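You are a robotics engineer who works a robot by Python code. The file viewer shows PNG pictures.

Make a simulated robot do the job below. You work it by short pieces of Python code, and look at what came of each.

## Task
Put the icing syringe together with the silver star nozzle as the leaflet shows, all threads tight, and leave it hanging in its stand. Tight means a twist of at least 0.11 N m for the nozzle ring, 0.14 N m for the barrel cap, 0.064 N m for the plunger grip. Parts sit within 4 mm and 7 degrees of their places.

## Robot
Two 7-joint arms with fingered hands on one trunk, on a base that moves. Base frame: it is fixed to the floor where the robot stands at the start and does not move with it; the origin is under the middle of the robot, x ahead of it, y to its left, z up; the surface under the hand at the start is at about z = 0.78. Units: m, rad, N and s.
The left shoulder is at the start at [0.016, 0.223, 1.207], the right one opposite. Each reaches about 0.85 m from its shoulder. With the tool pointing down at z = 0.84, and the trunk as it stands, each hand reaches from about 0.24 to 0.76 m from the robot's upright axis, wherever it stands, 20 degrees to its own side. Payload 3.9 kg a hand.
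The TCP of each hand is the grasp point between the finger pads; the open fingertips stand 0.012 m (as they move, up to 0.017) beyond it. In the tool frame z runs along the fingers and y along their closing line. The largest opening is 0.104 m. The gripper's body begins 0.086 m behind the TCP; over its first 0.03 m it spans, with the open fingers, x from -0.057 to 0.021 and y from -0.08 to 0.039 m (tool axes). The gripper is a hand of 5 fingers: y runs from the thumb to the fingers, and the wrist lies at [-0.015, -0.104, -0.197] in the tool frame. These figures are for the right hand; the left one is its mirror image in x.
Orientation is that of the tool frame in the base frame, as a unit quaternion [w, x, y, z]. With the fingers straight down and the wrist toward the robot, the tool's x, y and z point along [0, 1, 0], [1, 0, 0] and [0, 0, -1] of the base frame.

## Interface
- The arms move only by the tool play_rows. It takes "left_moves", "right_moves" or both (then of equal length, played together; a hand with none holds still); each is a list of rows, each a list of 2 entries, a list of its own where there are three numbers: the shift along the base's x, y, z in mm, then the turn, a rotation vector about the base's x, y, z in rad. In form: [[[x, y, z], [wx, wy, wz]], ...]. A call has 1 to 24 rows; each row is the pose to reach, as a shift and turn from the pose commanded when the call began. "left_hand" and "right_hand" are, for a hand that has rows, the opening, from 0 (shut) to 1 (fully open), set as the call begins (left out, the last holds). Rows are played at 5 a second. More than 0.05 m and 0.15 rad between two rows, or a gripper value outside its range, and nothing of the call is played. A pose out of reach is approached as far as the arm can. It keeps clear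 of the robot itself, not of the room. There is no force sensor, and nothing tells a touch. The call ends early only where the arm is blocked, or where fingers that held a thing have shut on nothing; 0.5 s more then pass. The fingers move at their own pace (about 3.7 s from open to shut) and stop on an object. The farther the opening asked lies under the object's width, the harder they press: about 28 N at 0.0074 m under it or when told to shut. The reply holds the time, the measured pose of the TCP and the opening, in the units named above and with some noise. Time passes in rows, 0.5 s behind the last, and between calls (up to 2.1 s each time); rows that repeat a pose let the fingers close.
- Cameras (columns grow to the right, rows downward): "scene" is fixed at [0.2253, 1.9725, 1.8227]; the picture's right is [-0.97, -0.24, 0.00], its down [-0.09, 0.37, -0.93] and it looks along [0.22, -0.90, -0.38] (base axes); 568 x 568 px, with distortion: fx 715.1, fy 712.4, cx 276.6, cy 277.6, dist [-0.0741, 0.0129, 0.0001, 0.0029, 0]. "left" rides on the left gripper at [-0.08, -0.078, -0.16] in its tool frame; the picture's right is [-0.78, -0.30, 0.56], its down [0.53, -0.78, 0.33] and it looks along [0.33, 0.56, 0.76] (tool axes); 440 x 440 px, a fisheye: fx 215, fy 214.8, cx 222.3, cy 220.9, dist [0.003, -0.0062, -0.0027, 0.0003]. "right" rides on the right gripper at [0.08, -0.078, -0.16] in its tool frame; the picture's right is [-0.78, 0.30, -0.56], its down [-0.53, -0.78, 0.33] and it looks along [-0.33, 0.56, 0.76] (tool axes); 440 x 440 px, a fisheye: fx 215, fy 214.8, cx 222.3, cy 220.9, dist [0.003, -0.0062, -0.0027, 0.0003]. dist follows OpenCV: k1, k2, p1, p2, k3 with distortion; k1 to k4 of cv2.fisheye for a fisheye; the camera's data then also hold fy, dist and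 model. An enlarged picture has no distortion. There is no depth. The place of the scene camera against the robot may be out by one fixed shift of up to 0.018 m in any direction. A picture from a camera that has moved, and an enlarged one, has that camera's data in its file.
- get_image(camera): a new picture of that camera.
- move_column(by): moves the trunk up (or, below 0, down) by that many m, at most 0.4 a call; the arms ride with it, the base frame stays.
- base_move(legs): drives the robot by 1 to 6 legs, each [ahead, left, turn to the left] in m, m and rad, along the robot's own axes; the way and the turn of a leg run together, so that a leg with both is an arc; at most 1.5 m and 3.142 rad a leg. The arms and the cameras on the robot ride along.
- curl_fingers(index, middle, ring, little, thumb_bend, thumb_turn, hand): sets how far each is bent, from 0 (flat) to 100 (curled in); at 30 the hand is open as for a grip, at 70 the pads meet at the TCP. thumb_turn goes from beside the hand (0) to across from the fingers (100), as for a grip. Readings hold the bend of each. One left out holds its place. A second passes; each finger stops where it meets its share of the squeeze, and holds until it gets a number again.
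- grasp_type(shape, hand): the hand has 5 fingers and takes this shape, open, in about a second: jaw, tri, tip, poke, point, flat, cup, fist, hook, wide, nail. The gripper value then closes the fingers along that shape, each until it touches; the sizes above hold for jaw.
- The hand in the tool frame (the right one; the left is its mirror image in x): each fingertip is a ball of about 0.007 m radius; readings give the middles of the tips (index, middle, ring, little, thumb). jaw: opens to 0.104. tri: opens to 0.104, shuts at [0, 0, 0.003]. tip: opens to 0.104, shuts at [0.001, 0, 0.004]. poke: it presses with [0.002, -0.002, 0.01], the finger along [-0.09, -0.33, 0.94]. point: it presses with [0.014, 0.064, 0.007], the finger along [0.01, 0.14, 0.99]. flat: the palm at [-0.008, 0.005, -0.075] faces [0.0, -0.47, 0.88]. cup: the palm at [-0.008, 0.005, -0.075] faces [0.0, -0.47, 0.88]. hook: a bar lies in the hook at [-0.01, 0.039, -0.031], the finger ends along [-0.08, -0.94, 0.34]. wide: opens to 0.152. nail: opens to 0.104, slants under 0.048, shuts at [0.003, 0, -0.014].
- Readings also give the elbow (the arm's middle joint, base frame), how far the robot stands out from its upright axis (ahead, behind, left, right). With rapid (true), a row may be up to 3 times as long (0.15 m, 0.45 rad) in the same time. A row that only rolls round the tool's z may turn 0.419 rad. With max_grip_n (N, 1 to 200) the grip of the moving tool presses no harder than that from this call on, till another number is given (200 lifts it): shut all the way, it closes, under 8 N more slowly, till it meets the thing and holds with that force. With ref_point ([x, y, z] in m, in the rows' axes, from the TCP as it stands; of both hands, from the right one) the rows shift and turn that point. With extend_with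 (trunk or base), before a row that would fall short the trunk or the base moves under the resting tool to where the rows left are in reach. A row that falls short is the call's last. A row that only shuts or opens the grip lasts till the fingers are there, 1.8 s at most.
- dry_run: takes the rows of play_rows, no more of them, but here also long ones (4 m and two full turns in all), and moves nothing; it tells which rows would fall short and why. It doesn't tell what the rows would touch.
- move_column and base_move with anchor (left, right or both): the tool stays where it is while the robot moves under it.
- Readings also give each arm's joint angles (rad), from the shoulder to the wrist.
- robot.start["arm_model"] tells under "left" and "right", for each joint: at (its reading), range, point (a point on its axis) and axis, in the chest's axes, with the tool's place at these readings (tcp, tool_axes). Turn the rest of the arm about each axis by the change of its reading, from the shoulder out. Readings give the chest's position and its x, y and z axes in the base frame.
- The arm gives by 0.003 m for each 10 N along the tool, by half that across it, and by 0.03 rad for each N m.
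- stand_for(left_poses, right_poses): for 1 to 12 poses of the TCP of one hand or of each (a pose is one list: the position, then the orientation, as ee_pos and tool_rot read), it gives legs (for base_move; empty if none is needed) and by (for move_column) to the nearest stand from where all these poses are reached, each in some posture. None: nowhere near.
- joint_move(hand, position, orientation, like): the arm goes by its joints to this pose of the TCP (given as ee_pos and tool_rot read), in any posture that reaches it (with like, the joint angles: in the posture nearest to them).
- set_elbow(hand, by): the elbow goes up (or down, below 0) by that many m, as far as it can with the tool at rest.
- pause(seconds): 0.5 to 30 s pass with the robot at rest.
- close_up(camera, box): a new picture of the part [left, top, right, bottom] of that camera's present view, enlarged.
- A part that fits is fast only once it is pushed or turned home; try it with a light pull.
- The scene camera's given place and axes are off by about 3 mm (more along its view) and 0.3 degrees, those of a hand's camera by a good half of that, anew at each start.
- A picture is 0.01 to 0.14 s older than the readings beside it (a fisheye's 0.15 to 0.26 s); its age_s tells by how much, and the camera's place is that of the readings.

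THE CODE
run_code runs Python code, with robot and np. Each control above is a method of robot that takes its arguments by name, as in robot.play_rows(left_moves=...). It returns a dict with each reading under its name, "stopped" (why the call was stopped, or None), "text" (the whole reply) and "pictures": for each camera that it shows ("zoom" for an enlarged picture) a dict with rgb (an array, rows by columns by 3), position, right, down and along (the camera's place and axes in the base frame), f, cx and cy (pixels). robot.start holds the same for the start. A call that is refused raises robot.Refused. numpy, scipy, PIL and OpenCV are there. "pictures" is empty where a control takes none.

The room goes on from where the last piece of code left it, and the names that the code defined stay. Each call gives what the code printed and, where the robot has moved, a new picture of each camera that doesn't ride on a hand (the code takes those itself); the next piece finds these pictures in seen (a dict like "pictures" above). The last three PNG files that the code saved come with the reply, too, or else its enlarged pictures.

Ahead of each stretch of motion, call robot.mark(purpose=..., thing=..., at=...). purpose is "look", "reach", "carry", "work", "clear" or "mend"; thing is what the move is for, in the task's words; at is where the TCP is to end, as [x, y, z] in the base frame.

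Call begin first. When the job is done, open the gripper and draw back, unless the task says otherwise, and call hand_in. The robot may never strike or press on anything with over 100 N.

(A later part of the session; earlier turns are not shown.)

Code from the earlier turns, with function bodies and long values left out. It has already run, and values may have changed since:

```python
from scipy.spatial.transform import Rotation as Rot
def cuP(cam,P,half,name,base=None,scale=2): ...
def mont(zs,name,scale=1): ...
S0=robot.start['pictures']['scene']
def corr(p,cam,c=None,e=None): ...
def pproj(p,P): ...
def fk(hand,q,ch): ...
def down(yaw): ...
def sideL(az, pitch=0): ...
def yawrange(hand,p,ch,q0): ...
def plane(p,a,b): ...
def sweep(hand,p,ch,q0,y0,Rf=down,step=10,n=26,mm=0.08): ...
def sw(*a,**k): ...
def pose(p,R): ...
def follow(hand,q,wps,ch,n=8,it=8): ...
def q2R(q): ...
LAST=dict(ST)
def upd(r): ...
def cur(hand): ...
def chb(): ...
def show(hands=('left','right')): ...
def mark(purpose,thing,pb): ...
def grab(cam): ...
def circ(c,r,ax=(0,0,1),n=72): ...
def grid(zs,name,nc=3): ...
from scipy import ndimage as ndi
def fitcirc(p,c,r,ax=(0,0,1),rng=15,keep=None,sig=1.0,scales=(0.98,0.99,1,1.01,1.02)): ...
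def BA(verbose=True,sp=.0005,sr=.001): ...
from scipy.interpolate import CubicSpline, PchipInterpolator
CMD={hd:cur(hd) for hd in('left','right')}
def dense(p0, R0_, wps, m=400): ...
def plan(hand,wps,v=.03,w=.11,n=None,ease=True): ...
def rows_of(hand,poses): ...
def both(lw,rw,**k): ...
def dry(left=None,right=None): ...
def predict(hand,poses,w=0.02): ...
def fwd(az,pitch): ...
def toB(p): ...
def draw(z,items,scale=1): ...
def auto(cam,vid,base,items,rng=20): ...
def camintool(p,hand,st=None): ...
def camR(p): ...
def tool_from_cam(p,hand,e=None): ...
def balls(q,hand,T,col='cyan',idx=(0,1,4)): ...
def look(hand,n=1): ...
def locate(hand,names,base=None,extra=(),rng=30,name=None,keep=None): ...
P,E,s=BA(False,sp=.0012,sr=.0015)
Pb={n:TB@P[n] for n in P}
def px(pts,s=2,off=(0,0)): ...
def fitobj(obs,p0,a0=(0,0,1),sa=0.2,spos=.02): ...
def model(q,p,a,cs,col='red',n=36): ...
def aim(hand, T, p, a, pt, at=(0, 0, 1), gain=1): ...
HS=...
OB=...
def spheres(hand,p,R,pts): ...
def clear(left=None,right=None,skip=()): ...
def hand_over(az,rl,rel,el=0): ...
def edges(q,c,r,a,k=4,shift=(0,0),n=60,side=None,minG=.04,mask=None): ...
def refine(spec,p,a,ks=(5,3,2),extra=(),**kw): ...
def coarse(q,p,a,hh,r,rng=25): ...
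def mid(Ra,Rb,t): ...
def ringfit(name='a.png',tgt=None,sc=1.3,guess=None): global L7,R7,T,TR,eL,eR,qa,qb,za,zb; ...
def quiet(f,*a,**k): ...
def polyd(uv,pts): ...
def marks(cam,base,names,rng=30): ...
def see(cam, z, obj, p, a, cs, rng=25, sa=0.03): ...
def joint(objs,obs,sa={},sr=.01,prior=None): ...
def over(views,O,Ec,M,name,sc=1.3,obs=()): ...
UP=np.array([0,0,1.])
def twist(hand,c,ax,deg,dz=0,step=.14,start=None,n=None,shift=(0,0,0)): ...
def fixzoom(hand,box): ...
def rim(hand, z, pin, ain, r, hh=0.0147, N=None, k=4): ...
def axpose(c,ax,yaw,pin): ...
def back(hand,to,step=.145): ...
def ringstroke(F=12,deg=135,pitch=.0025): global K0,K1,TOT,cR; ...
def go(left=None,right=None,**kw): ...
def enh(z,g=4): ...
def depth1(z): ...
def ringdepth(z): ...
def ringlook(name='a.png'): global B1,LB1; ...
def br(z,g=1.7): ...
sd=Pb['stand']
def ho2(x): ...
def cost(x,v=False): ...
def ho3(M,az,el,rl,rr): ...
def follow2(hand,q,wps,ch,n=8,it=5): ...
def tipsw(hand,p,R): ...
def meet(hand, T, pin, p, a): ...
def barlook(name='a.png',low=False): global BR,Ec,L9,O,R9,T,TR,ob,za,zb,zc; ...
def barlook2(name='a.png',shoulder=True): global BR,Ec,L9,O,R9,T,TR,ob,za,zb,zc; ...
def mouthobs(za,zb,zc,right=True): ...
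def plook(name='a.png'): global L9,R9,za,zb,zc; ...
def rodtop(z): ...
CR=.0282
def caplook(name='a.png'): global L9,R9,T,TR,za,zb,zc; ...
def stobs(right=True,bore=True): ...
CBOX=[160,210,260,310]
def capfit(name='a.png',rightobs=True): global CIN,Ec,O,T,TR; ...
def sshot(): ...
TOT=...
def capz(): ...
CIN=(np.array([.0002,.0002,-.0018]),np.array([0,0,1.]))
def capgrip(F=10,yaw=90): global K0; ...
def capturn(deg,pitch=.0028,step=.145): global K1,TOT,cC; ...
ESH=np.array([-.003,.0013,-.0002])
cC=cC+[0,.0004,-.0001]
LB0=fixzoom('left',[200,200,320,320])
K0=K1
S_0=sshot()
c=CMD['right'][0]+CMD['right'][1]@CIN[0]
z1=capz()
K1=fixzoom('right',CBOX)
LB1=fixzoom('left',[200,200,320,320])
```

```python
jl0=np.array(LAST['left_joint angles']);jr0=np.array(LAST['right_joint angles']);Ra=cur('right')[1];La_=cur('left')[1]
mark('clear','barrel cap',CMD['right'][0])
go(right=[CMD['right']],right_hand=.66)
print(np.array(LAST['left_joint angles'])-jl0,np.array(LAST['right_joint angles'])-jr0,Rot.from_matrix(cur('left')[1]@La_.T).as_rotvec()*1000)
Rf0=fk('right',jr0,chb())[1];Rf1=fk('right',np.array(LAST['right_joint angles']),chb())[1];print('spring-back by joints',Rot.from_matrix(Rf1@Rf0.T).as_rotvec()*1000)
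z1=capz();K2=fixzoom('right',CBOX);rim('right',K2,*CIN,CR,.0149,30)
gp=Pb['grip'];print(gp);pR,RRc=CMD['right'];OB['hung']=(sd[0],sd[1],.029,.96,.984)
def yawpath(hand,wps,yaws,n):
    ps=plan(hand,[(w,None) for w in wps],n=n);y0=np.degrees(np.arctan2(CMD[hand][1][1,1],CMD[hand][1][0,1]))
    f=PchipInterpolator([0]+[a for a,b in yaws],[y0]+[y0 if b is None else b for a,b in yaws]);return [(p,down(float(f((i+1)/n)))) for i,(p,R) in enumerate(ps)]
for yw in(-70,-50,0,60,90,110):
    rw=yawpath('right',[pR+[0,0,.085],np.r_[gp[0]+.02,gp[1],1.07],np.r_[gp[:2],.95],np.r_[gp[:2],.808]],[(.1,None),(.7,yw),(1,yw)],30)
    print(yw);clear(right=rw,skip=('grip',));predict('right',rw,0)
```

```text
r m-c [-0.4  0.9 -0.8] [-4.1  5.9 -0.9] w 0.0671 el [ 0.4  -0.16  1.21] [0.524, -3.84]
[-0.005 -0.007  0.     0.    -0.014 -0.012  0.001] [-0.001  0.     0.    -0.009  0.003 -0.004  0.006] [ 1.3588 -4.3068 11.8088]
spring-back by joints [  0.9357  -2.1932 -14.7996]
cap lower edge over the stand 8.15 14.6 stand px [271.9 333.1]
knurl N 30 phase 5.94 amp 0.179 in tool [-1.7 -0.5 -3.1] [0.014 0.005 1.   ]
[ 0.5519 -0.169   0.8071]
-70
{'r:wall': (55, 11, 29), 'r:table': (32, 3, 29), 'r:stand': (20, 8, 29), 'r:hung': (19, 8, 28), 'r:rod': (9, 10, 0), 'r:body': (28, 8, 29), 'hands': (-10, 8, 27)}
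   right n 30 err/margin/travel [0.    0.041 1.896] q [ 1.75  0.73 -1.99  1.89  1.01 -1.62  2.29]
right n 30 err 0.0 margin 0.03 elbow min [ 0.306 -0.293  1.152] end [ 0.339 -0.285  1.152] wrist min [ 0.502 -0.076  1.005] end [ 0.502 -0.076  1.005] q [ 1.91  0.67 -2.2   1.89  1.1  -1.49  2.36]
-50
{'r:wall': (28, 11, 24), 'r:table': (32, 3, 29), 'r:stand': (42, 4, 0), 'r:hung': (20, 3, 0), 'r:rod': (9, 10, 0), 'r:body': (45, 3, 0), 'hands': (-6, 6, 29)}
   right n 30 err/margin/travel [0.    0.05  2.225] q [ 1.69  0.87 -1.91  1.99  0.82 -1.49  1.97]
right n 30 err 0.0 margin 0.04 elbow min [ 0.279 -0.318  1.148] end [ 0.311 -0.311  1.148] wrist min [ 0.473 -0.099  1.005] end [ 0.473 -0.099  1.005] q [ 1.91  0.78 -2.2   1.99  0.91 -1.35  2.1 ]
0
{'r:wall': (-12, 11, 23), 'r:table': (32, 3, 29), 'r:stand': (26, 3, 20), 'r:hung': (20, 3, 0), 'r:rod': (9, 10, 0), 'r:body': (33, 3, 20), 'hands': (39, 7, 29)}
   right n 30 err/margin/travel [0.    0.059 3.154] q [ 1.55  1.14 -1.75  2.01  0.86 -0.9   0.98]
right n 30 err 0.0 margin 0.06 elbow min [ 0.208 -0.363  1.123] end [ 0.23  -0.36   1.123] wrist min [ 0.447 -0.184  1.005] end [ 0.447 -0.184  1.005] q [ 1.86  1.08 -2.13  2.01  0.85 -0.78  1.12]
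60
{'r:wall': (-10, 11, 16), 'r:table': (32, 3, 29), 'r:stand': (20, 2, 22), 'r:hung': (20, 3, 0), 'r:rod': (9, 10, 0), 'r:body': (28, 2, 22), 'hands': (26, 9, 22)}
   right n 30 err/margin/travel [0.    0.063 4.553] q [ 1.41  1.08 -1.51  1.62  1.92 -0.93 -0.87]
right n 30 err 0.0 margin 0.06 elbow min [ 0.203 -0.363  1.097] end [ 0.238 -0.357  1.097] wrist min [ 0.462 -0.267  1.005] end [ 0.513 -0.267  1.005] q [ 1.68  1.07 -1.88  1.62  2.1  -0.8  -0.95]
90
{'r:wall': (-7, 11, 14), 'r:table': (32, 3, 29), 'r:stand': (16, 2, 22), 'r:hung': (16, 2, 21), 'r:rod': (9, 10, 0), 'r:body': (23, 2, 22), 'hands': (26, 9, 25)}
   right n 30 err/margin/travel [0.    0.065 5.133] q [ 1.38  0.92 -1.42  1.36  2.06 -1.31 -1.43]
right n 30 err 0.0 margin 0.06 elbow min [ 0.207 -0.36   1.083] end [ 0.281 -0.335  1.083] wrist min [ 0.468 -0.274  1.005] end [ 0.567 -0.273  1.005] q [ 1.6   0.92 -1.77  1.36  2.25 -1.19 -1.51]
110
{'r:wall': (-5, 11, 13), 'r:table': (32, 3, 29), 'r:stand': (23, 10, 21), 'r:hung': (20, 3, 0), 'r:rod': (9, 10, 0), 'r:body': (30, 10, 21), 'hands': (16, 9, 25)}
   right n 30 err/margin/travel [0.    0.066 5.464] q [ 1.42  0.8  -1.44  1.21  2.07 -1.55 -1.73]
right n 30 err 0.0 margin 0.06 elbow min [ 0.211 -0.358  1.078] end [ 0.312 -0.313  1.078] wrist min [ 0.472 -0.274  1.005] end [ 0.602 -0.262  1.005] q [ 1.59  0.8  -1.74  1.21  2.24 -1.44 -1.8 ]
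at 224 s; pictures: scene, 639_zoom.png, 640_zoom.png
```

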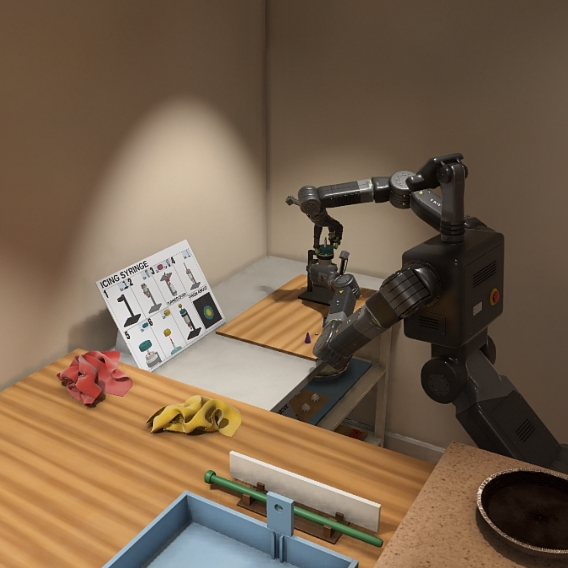

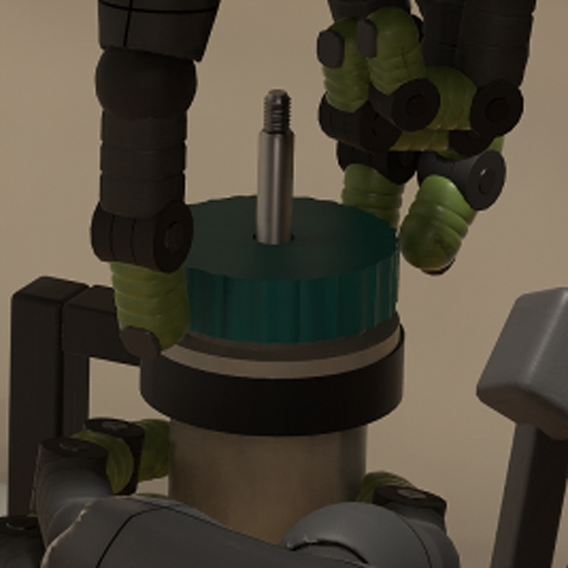

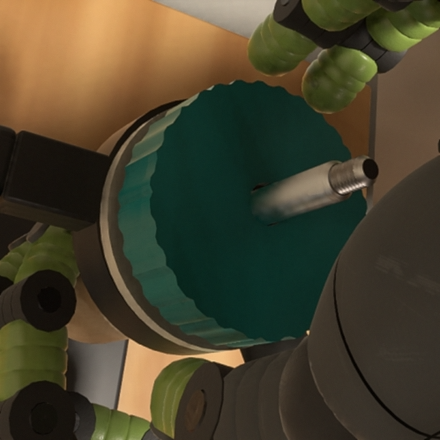

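```python
import inspect
show(['left','right'])
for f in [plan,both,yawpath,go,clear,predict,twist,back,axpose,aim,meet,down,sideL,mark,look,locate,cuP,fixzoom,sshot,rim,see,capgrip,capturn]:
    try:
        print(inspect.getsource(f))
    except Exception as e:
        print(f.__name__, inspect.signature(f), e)
print(OB)
print(Pb)
```

```text
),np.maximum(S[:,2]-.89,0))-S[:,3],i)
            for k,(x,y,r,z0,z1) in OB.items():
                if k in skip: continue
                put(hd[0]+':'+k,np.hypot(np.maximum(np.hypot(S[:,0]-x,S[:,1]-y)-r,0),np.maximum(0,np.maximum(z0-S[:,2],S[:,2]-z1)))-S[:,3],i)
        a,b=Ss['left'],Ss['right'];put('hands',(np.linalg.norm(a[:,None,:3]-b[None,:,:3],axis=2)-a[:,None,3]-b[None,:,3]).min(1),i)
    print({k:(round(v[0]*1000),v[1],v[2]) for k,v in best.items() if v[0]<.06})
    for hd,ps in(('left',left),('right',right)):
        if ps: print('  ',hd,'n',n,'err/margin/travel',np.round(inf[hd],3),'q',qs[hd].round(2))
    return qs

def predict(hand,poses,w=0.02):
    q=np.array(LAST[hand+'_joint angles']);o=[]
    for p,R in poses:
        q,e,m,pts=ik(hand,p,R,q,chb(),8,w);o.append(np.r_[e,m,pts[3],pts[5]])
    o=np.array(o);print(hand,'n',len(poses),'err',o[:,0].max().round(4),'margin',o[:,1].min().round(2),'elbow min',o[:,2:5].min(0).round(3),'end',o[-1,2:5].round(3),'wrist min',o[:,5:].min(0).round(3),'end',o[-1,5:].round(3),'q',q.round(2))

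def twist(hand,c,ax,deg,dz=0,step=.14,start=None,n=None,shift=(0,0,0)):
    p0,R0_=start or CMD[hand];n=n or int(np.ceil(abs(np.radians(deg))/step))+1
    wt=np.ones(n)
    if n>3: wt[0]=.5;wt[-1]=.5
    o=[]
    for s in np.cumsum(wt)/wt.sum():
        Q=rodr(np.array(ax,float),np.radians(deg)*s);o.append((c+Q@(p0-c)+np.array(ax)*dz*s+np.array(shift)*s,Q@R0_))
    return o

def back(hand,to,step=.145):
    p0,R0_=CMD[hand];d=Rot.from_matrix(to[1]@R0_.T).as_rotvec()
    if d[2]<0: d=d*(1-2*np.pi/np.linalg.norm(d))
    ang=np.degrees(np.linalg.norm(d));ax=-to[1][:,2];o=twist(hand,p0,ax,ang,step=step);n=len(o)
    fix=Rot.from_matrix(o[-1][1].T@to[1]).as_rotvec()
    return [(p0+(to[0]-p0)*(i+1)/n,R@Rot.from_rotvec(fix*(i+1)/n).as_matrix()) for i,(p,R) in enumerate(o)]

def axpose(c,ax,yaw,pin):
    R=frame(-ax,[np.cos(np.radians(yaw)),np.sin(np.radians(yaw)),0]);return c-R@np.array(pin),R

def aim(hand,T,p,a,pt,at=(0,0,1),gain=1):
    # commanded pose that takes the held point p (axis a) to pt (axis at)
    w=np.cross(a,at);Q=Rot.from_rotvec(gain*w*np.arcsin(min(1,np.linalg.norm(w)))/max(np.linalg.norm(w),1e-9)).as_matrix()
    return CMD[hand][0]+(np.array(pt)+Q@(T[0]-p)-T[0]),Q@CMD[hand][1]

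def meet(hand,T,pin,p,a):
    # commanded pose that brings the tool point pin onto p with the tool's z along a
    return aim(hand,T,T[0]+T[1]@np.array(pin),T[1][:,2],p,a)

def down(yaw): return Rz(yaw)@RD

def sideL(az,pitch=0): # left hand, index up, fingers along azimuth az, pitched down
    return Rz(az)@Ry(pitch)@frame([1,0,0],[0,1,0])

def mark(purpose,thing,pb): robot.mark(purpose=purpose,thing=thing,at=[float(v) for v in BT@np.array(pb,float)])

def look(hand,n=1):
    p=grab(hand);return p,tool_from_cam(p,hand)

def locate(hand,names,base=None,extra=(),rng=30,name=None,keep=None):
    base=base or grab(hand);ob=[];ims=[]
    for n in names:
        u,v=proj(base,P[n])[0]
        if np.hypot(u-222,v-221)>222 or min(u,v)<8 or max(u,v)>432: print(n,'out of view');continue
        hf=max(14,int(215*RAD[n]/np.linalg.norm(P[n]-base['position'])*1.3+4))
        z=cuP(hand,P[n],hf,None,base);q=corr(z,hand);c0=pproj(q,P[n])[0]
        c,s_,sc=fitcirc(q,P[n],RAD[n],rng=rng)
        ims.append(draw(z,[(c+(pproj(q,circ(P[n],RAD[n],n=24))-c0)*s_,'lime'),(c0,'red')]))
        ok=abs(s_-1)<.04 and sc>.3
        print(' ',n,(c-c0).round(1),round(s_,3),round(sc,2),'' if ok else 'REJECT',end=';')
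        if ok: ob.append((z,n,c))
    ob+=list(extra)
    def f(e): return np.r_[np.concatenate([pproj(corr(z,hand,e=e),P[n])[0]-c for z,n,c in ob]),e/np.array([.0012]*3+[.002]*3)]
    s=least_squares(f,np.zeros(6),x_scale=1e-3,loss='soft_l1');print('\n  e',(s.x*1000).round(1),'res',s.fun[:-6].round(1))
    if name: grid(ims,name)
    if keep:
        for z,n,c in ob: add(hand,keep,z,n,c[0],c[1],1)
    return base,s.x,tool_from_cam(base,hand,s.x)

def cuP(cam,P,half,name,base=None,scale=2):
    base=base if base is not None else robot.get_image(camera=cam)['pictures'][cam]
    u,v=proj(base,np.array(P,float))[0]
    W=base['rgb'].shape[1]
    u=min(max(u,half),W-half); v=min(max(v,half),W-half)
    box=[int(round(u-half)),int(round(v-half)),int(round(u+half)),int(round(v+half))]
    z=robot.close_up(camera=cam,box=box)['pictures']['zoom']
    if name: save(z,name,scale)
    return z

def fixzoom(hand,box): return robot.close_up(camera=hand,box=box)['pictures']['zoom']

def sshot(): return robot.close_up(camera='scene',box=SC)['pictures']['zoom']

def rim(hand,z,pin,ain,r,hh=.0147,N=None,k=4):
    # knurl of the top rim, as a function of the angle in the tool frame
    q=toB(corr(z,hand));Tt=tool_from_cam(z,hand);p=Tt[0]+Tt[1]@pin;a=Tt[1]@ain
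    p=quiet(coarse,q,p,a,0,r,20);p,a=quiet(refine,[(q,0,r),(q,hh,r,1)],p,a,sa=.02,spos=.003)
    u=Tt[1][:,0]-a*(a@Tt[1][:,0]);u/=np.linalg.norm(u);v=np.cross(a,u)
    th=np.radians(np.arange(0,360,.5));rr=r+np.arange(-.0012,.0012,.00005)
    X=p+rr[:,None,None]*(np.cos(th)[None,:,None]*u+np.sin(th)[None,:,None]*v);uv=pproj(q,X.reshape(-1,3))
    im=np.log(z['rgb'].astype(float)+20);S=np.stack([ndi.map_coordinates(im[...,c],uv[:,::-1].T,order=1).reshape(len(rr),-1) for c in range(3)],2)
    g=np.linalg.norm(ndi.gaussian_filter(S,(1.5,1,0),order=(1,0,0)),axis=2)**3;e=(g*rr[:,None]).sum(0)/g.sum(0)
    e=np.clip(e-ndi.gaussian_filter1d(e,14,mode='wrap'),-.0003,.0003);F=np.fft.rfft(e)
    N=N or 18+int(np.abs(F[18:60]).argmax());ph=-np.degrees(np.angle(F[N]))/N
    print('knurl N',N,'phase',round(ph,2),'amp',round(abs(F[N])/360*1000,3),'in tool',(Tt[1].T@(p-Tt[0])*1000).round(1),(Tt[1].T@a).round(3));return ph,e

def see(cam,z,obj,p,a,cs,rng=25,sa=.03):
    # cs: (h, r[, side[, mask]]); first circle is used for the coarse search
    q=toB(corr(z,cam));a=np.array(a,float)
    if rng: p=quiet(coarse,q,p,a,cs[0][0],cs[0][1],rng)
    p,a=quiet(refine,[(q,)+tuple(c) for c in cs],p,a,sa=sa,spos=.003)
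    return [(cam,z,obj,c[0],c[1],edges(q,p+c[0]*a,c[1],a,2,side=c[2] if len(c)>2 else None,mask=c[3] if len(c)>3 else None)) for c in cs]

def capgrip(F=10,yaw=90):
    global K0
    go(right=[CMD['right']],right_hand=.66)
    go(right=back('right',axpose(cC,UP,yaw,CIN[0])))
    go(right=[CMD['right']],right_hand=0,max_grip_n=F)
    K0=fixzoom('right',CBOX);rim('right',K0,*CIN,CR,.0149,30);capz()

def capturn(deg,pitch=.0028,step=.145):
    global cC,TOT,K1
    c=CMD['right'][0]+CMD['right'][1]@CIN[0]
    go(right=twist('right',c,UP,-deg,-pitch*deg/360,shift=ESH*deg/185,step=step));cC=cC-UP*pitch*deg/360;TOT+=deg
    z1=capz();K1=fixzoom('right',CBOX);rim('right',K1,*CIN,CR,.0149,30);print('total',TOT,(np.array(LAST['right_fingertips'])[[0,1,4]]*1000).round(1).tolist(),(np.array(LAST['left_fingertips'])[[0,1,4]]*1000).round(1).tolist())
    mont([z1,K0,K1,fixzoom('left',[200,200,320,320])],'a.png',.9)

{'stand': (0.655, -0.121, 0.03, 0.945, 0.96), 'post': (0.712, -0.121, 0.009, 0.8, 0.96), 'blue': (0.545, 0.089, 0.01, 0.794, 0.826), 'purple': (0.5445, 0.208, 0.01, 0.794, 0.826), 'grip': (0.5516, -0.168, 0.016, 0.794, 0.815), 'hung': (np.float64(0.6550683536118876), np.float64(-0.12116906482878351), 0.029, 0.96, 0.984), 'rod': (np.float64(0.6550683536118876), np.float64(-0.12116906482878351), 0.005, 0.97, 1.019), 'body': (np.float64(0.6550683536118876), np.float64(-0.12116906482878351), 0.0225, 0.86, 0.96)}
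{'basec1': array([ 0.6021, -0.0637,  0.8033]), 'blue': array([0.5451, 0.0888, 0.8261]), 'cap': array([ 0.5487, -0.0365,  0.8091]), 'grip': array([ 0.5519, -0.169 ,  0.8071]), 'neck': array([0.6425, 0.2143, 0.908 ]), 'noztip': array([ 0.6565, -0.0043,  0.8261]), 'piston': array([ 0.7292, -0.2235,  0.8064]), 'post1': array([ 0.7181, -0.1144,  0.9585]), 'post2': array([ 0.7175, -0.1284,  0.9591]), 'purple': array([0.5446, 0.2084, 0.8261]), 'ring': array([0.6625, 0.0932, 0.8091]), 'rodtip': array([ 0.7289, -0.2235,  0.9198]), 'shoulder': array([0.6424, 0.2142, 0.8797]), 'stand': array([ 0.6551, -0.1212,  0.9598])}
at 224 s; pictures: none, as the robot has not moved
```

```python
show(['left','right'])
```

```text
t 224.3 stopped None base [0.1553, 0.1305, -0.458] chest [0.1108 0.17   1.1057]
left p [ 0.6543 -0.1159  0.9187] z [ 0.306 -0.948 -0.087] y [ 0.952  0.307 -0.002] w 0.0353 elbow [0.398 0.322 0.862]
   q [0.819, -0.024, -1.068, 1.468, -0.55, -0.749, 2.628] bend [55.0, 55.0, 100.0, 100.0, 55.0, 100.0]
   tips [[-9.3, 25.5, 3.4], [9.4, 26.3, 3.5], [25.0, -3.9, -65.5], [36.8, -5.8, -71.5], [-0.3, -25.7, 2.7]]
right p [ 0.655  -0.1188  0.9749] z [-0.006 -0.004 -1.   ] y [-0.243 -0.97   0.005] w 0.0671 elbow [ 0.403 -0.163  1.208]
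   q [2.039, 0.232, -2.026, 1.098, 1.607, -1.906, 2.353] bend [44.0, 44.0, 96.0, 97.0, 45.0, 99.0]
   tips [[8.6, 40.8, 3.4], [-9.0, 41.3, 3.7], [-25.4, -5.9, -57.4], [-36.9, -6.4, -64.3], [-0.9, -42.9, 2.4]]
at 224 s; pictures: none, as the robot has not moved
```

```python
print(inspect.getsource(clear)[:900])
names=[k for k,v in globals().items() if inspect.isfunction(v)]
print(names)
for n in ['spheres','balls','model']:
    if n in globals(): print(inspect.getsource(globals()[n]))
a=grab('scene');b=grab('left');c=grab('right')
mont([a,b,c],'a.png',1)
```

```text
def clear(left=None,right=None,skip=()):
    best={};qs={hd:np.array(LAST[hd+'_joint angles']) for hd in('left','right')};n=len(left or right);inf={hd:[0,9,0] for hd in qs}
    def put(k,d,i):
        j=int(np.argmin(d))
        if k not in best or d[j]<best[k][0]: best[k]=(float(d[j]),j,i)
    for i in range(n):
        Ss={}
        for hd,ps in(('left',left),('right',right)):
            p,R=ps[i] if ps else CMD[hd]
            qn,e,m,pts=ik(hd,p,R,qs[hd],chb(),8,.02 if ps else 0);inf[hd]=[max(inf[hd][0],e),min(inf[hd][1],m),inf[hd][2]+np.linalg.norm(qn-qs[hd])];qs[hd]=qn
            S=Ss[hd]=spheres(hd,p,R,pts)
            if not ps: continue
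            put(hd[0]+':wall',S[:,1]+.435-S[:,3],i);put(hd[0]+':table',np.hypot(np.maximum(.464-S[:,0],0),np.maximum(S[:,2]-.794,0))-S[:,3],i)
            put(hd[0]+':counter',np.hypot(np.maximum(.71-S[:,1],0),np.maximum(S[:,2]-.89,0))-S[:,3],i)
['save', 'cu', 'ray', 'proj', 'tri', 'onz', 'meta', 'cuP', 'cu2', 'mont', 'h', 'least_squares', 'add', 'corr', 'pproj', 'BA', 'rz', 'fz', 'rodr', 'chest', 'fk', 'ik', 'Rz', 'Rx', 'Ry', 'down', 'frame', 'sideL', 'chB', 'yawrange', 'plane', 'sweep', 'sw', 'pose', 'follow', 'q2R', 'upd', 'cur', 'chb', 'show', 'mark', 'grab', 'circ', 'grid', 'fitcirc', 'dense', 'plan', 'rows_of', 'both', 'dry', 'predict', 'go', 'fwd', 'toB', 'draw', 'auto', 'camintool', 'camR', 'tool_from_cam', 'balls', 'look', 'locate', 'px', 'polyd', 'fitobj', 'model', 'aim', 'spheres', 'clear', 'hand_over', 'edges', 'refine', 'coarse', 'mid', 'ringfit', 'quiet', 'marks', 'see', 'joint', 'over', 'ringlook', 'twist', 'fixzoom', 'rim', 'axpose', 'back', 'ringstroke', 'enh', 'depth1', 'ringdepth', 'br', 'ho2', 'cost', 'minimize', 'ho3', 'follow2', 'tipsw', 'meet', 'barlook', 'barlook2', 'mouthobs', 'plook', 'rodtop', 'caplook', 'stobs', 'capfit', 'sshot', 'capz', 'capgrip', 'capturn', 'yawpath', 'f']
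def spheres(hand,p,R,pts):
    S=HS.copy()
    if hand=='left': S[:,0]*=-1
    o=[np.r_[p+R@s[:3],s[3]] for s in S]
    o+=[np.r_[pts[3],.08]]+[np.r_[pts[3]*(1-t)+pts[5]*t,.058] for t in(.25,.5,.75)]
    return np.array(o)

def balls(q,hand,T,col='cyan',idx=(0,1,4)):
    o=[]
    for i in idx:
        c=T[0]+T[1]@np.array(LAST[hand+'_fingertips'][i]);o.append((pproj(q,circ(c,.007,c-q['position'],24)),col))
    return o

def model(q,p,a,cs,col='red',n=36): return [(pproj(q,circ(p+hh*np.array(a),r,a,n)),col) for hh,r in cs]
at 224 s; pictures: a.png
```

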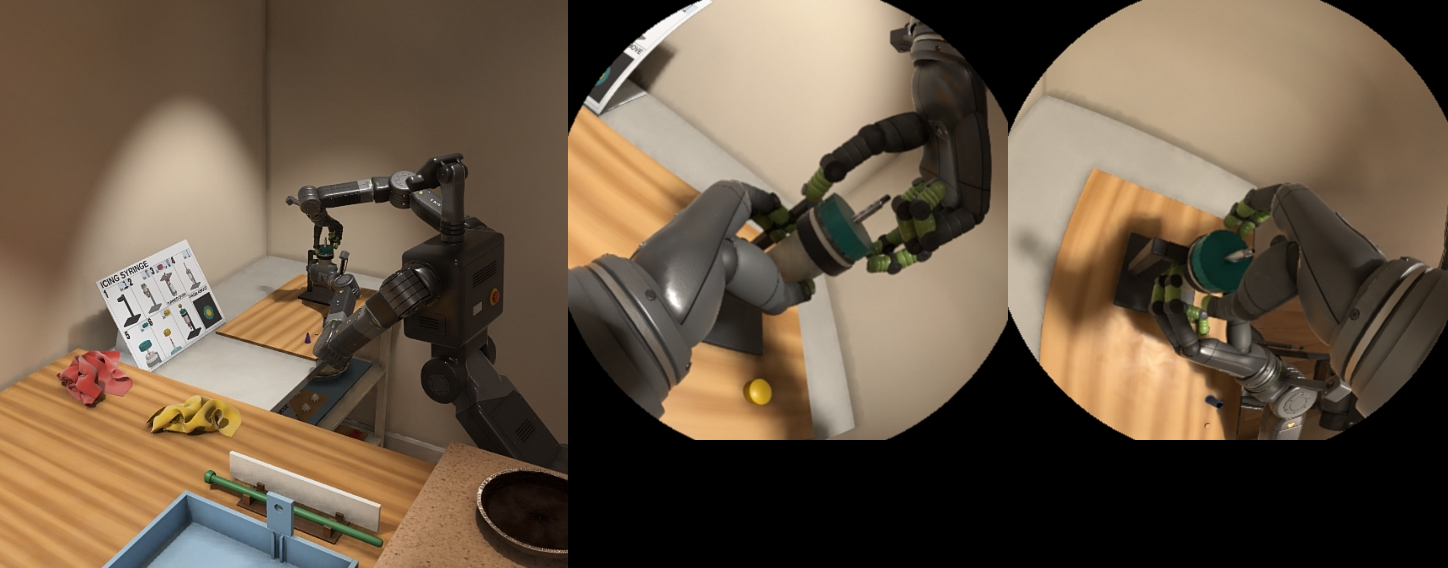

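```python
z1=robot.close_up(camera='scene',box=[110,280,210,380])['pictures']['zoom']
z2=robot.close_up(camera='scene',box=[150,260,240,350])['pictures']['zoom']
z3=fixzoom('left',[240,170,340,270])
mont([z1,z2,z3],'a.png',1.2)
print(HS.round(3))
print(CMD)
```

```text
[[ 0.01   0.035 -0.065  0.016]
 [-0.018  0.035 -0.065  0.016]
 [-0.043  0.03  -0.07   0.016]
 [ 0.01   0.045 -0.03   0.012]
 [-0.01   0.045 -0.03   0.012]
 [-0.017 -0.005 -0.098  0.042]
 [-0.015 -0.05  -0.13   0.048]
 [-0.015 -0.104 -0.197  0.066]
 [ 0.085 -0.085 -0.17   0.033]
 [ 0.    -0.04  -0.055  0.02 ]
 [-0.035  0.01  -0.048  0.024]]
{'left': (array([ 0.6544, -0.1173,  0.919 ]), array([[-0.0269,  0.9511,  0.3078],
       [ 0.0829,  0.309 , -0.9474],
       [-0.9962,  0.    , -0.0872]])), 'right': (array([ 0.6554, -0.1197,  0.9757]), array([[ 0.9703, -0.2419, -0.    ],
       [-0.2419, -0.9703,  0.    ],
       [ 0.    ,  0.    , -1.    ]]))}
at 224 s; pictures: a.png
```

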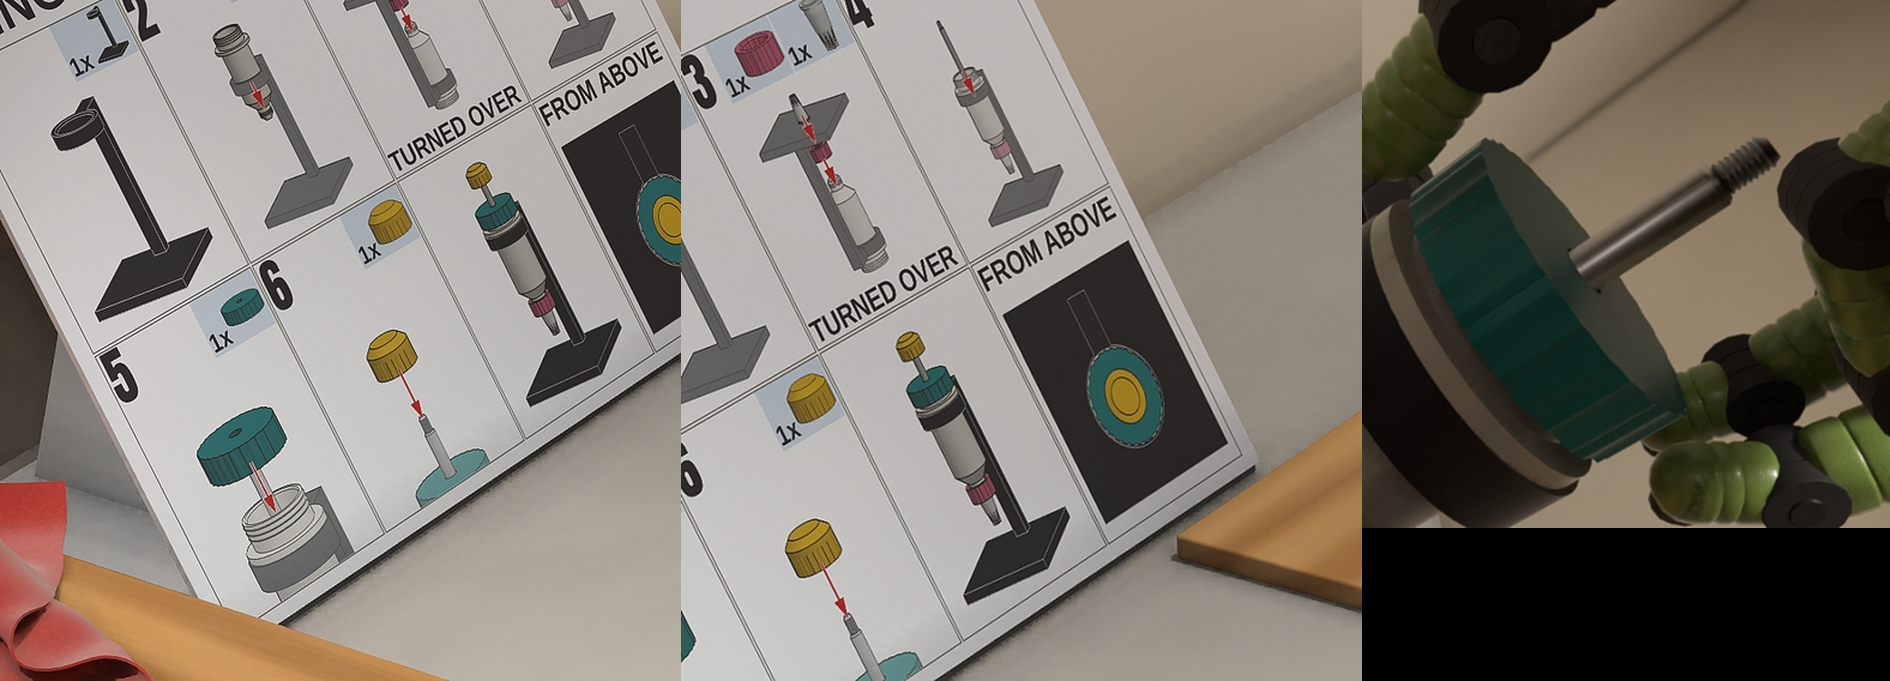

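```python
zl=fixzoom('left',[270,150,410,290])
zr=fixzoom('right',[130,240,250,360])
Tr=tool_from_cam(zr,'right');Tl=tool_from_cam(zl,'left')
ql=toB(corr(zl,'left'));qr=toB(corr(zr,'right'))
def tp(T,v): return T[0]+T[1]@np.array(v)
g1=[(pproj(ql,np.array([tp(Tr,[-.025,y,z]) for y in np.arange(-.02,.051,.01) for z in np.arange(-.08,-.009,.01)])),'cyan')]+balls(ql,'right',Tr,'red',(0,1,2,3,4))+[(pproj(ql,tp(Tr,[-.025,0,-.03])),'yellow')]
g2=balls(qr,'left',Tl,'red',(0,1,2,3,4))+[(pproj(qr,np.array([tp(Tl,[.025,y,z]) for y in np.arange(-.02,.051,.01) for z in np.arange(-.08,-.009,.01)])),'cyan'),(pproj(qr,tp(Tl,[.025,0,-.03])),'yellow')]
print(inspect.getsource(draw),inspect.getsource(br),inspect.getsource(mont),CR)
mont([draw(br(zl),g1),draw(br(zr),g2)],'a.png',1.7)
```

```text
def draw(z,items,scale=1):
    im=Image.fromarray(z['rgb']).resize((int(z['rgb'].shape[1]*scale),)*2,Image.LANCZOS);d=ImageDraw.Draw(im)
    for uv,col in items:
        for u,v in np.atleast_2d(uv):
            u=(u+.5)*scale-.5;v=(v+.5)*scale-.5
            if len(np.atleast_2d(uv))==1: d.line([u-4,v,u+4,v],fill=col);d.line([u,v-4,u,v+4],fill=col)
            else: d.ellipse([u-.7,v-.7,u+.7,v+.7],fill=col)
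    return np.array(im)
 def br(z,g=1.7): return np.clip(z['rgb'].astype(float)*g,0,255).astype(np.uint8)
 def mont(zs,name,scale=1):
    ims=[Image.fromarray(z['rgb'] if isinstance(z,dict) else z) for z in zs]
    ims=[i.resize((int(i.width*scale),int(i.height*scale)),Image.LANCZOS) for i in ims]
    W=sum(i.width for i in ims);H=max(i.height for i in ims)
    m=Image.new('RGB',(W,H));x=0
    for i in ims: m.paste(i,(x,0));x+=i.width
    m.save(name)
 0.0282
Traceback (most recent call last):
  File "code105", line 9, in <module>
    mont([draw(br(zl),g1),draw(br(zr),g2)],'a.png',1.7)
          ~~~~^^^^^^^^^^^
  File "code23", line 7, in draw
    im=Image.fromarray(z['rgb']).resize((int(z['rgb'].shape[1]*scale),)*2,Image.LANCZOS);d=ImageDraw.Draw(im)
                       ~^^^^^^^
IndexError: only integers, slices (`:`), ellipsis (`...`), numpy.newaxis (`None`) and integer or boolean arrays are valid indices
at 224 s; pictures: 648_zoom.png, 649_zoom.png
```

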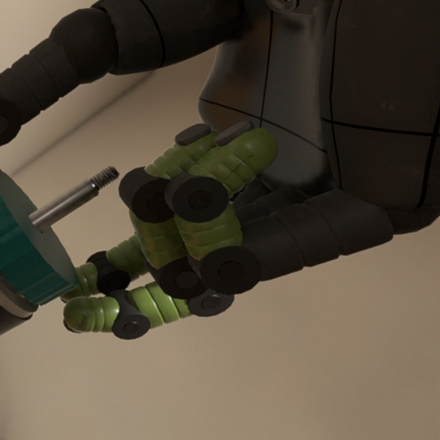

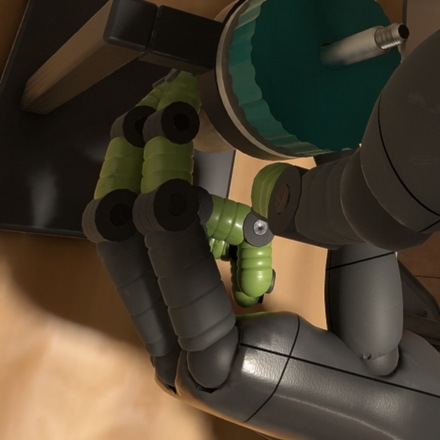

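```python
def onplane(q,uv,T,x):
    d=q['along']+q['right']*(uv[0]-q['cx'])/q['f']+q['down']*(uv[1]-q['cy'])/q['f']
    o=T[1].T@(q['position']-T[0]);d=T[1].T@d;t=(x-o[0])/d[0];return ((o+t*d)*1000).round(1),round(t/q['f']*1000,3)
print((np.array(LAST['right_fingertips'])*1000).round(1))
for n,uv,x in[('ringDIP',(150,201),-.025-.0075),('ringPIP',(180,279),-.0245-.008),('litDIP',(202,201),-.037-.0075),('litPIP',(236,272),-.04-.008),('littip',(257,147),-.037),('midDIP',(131,327),-.009-.0075),('midPIP',(211,302),-.009-.008),('midtip',(80,317),-.009)]:
    print(n,onplane(ql,uv,Tr,x))
print((np.array(LAST['left_fingertips'])*1000).round(1))
for n,uv,x in[('idxDIP',(180,121),-.0093-.0075),('idxPIP',(176,203),-.0093-.008),('idxMCP',(210,365),-.009),('ringDIP',(260,226),.025-.0075)]:
    print(n,onplane(qr,uv,Tl,x))
mont([draw(dict(rgb=br(zl,2.2)),g1),draw(dict(rgb=br(zr,2.2)),g2)],'a.png',1.7)
```

```text
[[  8.6  40.8   3.4]
 [ -9.   41.3   3.7]
 [-25.4  -5.9 -57.4]
 [-36.9  -6.4 -64.3]
 [ -0.9 -42.9   2.4]]
ringDIP (array([-32.5,  -8.4, -40.5]), np.float64(0.287))
ringPIP (array([-32.5,  23. , -34.1]), np.float64(0.317))
litDIP (array([-44.5,  -9.1, -49.3]), np.float64(0.253))
litPIP (array([-48.,  14., -46.]), np.float64(0.267))
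littip (array([-37. ,  -8.8, -66.9]), np.float64(0.252))
midDIP (array([-16.5,  49.9,  -9.4]), np.float64(0.394))
midPIP (array([-17. ,  55.9, -37.5]), np.float64(0.371))
midtip (array([-9. , 40.4,  5. ]), np.float64(0.416))
[[ -9.3  25.5   3.4]
 [  9.4  26.3   3.5]
 [ 25.   -3.9 -65.5]
 [ 36.8  -5.8 -71.5]
 [ -0.3 -25.7   2.7]]
idxDIP (array([-16.8,  28.9, -12. ]), np.float64(0.333))
idxPIP (array([-17.3,  33.3, -36.9]), np.float64(0.313))
idxMCP (array([ -9. ,  25.3, -83.9]), np.float64(0.303))
ringDIP (array([ 17.5, -11.2, -50.7]), np.float64(0.39))
at 224 s; pictures: a.png
```

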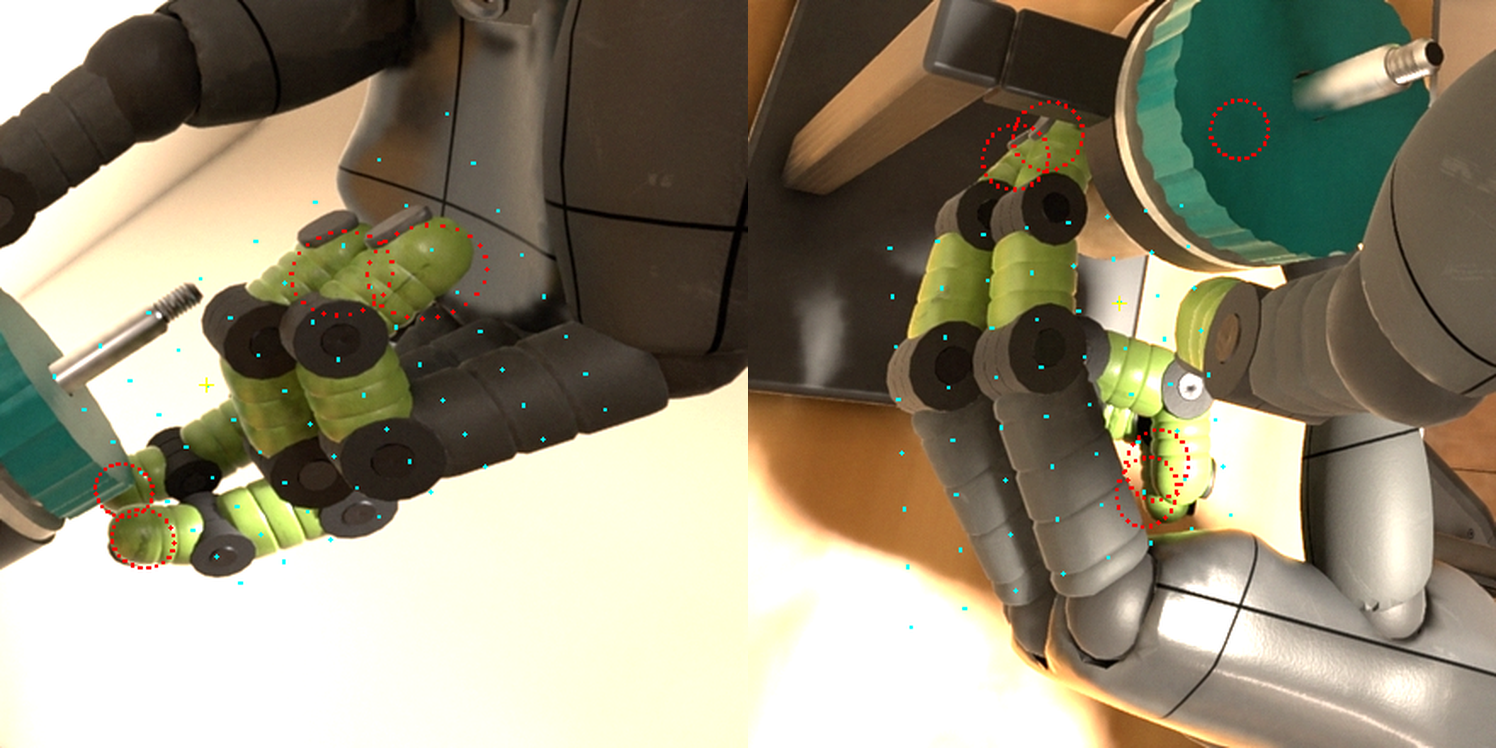

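```python
print([ (round(j['range'][0],2),round(j['range'][1],2)) for j in robot.start['arm_model']['left']['joints']] if 'joints' in robot.start['arm_model']['left'] else robot.start['arm_model']['left'].keys())
gp=Pb['grip'].copy();rodc=np.array([.6545,-.1203,.9955])
RLp=sideL(-72,0)
pl0=CMD['left'][0];zl_=CMD['left'][1][:,2]
Lwait=rodc-RLp[:,2]*.11
pr0=CMD['right'][0]
N1=22
rw=yawpath('right',[pr0+[0,0,.05],pr0+[0,0,.09],np.r_[gp[:2]+[.01,.005],1.075],np.r_[gp[:2],.98],gp+[0,0,.045]],[(.2,None),(.65,-65),(1,-65)],N1)
lw=[CMD['left']]*4+plan('left',[(pl0-zl_*.05,None),(pl0-zl_*.09+[0,0,.005],None),(Lwait,RLp)],n=10);lw+=[lw[-1]]*(N1-len(lw))
print(np.array([p for p,R in rw]).round(3))
print(np.array([p for p,R in lw]).round(3)[3:15])
clear(left=lw,right=rw);predict('right',rw,0);predict('left',lw,0)
dry(left=lw,right=rw)
```

```text
dict_keys(['at', 'range', 'point', 'axis', 'slides', 'tcp', 'tool_axes'])
[[ 0.655 -0.12   0.984]
 [ 0.655 -0.12   1.001]
 [ 0.655 -0.12   1.02 ]
 [ 0.655 -0.12   1.039]
 [ 0.651 -0.122  1.057]
 [ 0.636 -0.129  1.065]
 [ 0.619 -0.137  1.069]
 [ 0.601 -0.145  1.071]
 [ 0.584 -0.153  1.068]
 [ 0.569 -0.16   1.059]
 [ 0.56  -0.165  1.043]
 [ 0.557 -0.167  1.024]
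 [ 0.555 -0.167  1.005]
 [ 0.554 -0.168  0.986]
 [ 0.553 -0.168  0.967]
 [ 0.553 -0.168  0.948]
 [ 0.552 -0.169  0.929]
 [ 0.552 -0.169  0.91 ]
 [ 0.552 -0.169  0.89 ]
 [ 0.552 -0.169  0.871]
 [ 0.552 -0.169  0.858]
 [ 0.552 -0.169  0.852]]
[[ 0.654 -0.117  0.919]
 [ 0.652 -0.11   0.92 ]
 [ 0.647 -0.095  0.921]
 [ 0.642 -0.078  0.923]
 [ 0.636 -0.061  0.926]
 [ 0.631 -0.045  0.931]
 [ 0.627 -0.034  0.945]
 [ 0.624 -0.026  0.961]
 [ 0.622 -0.021  0.978]
 [ 0.621 -0.017  0.99 ]
 [ 0.621 -0.016  0.996]
 [ 0.621 -0.016  0.996]]
{'l:table': (15, 11, 0), 'l:stand': (17, 3, 0), 'l:post': (30, 3, 0), 'l:blue': (46, 7, 5), 'l:purple': (56, 13, 0), 'l:hung': (27, 3, 0), 'l:rod': (52, 3, 0), 'l:body': (9, 10, 0), 'r:wall': (48, 11, 21), 'r:stand': (44, 4, 0), 'r:hung': (22, 3, 0), 'r:rod': (10, 10, 0), 'r:body': (47, 3, 0), 'hands': (36, 9, 21)}
   left n 22 err/margin/travel [0.    0.322 1.064] q [ 0.54  0.03 -0.73  1.95 -0.31 -0.78  2.11]
   right n 22 err/margin/travel [0.    0.014 2.   ] q [ 1.89  0.77 -2.01  1.95  1.06 -1.6   2.19]
right n 22 err 0.0 margin 0.01 elbow min [ 0.291 -0.3    1.173] end [ 0.321 -0.297  1.173] wrist min [ 0.494 -0.081  1.049] end [ 0.494 -0.081  1.049] q [ 2.    0.72 -2.16  1.95  1.12 -1.52  2.24]
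left n 22 err 0.0 margin 0.37 elbow min [0.395 0.32  0.849] end [0.405 0.412 0.859] wrist min [0.46  0.038 0.921] end [0.46  0.14  0.981] q [ 0.79  0.24 -1.01  1.95 -0.39 -0.9   2.54]
dry: ['every row is in reach']
at 224 s; pictures: scene
```

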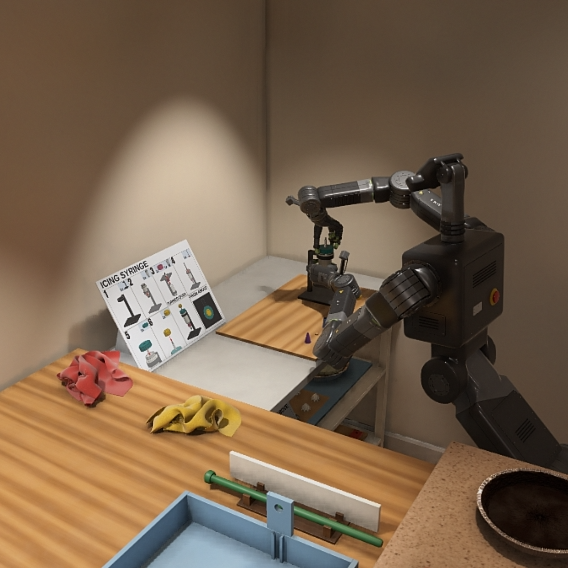

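```python
Lwait=rodc-RLp[:,2]*.17
lw=[CMD['left']]*4+plan('left',[(pl0-zl_*.06,None),(pl0-zl_*.11+[0,0,.015],None),(Lwait,RLp)],n=11);lw+=[lw[-1]]*(N1-len(lw))
rw2=rw+[(gp+[0,0,h_],down(-65)) for h_ in(.03,.015,-.002)]
clear(left=lw+[lw[-1]]*3,right=rw2);predict('right',rw2,0);predict('left',lw,0)
print(np.round(robot.start['arm_model']['right']['range'],2))
dry(left=lw,right=rw)
```

```text
{'l:table': (15, 11, 0), 'l:stand': (17, 3, 0), 'l:post': (30, 3, 0), 'l:blue': (46, 7, 5), 'l:purple': (56, 13, 0), 'l:hung': (27, 3, 0), 'l:rod': (52, 3, 0), 'l:body': (9, 10, 0), 'r:wall': (48, 11, 21), 'r:table': (29, 3, 24), 'r:stand': (29, 8, 24), 'r:grip': (19, 10, 24), 'r:hung': (22, 3, 0), 'r:rod': (10, 10, 0), 'r:body': (36, 8, 24)}
   left n 25 err/margin/travel [0.    0.322 1.353] q [ 0.44  0.16 -0.65  2.13 -0.2  -0.8   2.04]
   right n 25 err/margin/travel [0.    0.014 2.183] q [ 1.75  0.76 -2.    1.91  0.96 -1.58  2.23]
right n 25 err 0.0 margin 0.01 elbow min [ 0.291 -0.3    1.15 ] end [ 0.333 -0.291  1.15 ] wrist min [ 0.494 -0.081  1.002] end [ 0.494 -0.081  1.002] q [ 1.9   0.69 -2.2   1.91  1.04 -1.46  2.3 ]
left n 22 err 0.0 margin 0.37 elbow min [0.389 0.32  0.85 ] end [0.389 0.469 0.859] wrist min [0.442 0.038 0.921] end [0.442 0.197 0.981] q [ 0.72  0.41 -0.98  2.13 -0.35 -0.91  2.55]
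[[-1.15  2.97]
 [-0.4   2.57]
 [-2.57  2.57]
 [ 0.03  2.51]
 [-2.86  2.86]
 [-2.01  2.01]
 [-3.    3.  ]]
dry: ['every row is in reach']
at 224 s; pictures: scene
```

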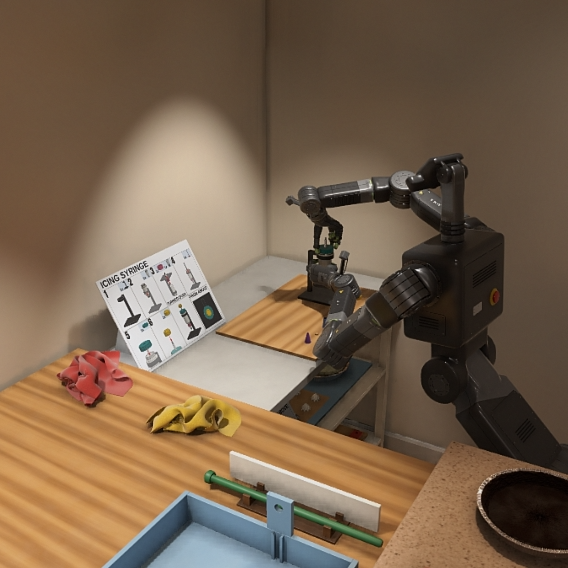

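```python
Sbefore=sshot()
mark('reach','plunger grip',gp)
go(left=lw,right=rw,left_hand=.52)
show(['left','right'])
pic,e,T=locate('right',['grip'],name='g.png')
print('cam TCP - CMD',((T[0]-CMD['right'][0])*1000).round(1),'grip in tool',(T[1].T@(gp-T[0])*1000).round(1),(T[1].T@UP).round(3))
mont([Sbefore,sshot(),pic,grab('left')],'a.png',1)
```

```text
l m-c [ 0.1  0.2 -0.7] [ 2.5 -1.3  3.1] w 0.0541 el [0.39 0.47 0.86] [1.047, -1.92]
r m-c [-1.3  1.9  1.8] [-5.2  2.3 -3.1] w 0.0671 el [ 0.32 -0.29  1.18] [1.396, -1.396]
t 229.6 stopped None base [0.1553, 0.1305, -0.458] chest [0.1125 0.1715 1.1053]
left p [0.6021 0.0416 0.9948] z [ 0.312 -0.95  -0.002] y [0.95  0.312 0.002] w 0.0541 elbow [0.393 0.471 0.859]
   q [0.726, 0.421, -0.979, 2.143, -0.351, -0.927, 2.552] bend [49.0, 49.0, 95.0, 96.0, 49.0, 100.0]
   tips [[-9.0, 34.4, 4.2], [8.6, 34.3, 3.9], [23.8, -7.1, -54.6], [35.8, -8.2, -62.0], [-0.5, -35.2, 2.9]]
right p [ 0.5506 -0.1671  0.8539] z [-0.002 -0.005 -1.   ] y [ 0.42  -0.908  0.004] w 0.0671 elbow [ 0.325 -0.291  1.185]
   q [2.044, 0.695, -2.208, 1.962, 1.152, -1.499, 2.265] bend [44.0, 44.0, 95.0, 96.0, 45.0, 99.0]
   tips [[8.6, 40.8, 3.4], [-9.0, 41.3, 3.7], [-24.7, -6.8, -55.5], [-36.0, -7.8, -62.1], [-0.9, -42.9, 2.4]]
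  grip [ 0. 20.] 1.01 0.42 ;
  e [-0.  -2.5  0.2  0.8 -0.   0.1] res [-0.  -0.1]
cam TCP - CMD [1.1 1.3 2.5] grip in tool [-1.4  0.4 47.5] [-0.003  0.006 -1.   ]
at 230 s; pictures: scene, g.png
```

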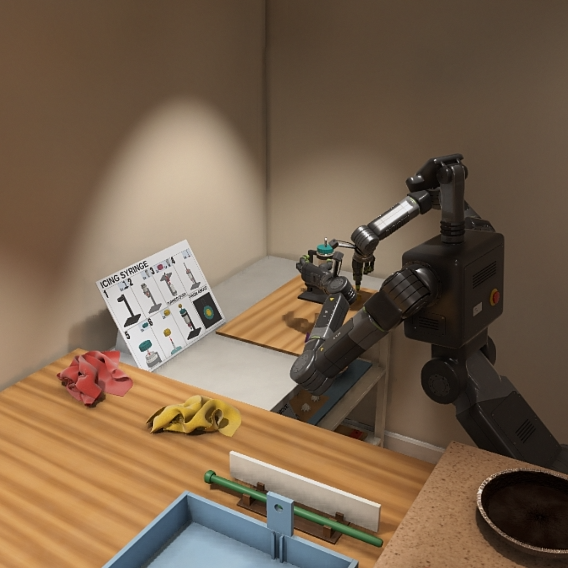

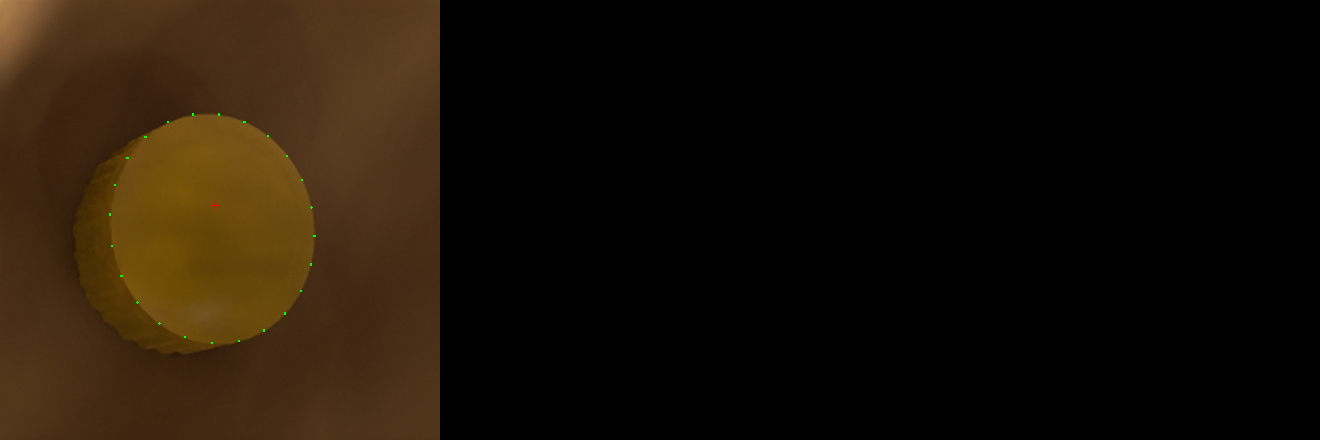

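```python
zg=cuP('right',P['grip'],22,None,pic);q=toB(corr(zg,'right',e=e))
zs=cuP('scene',P['grip']+[0,0,.015],30,None,S0);qs=toB(corr(zs,'scene'))
mont([Sbefore,sshot(),draw(dict(rgb=br(zg,2)),model(q,gp,UP,[(0,.0158),(-.0126,.0158)],'cyan')),draw(dict(rgb=br(zs,2)),model(qs,gp,UP,[(0,.0158),(-.0126,.0158)],'cyan',12)+balls(qs,'right',T))],'b.png',1)
mont([pic,grab('left')],'c.png',1.5)
```

```text
at 230 s; pictures: c.png
```

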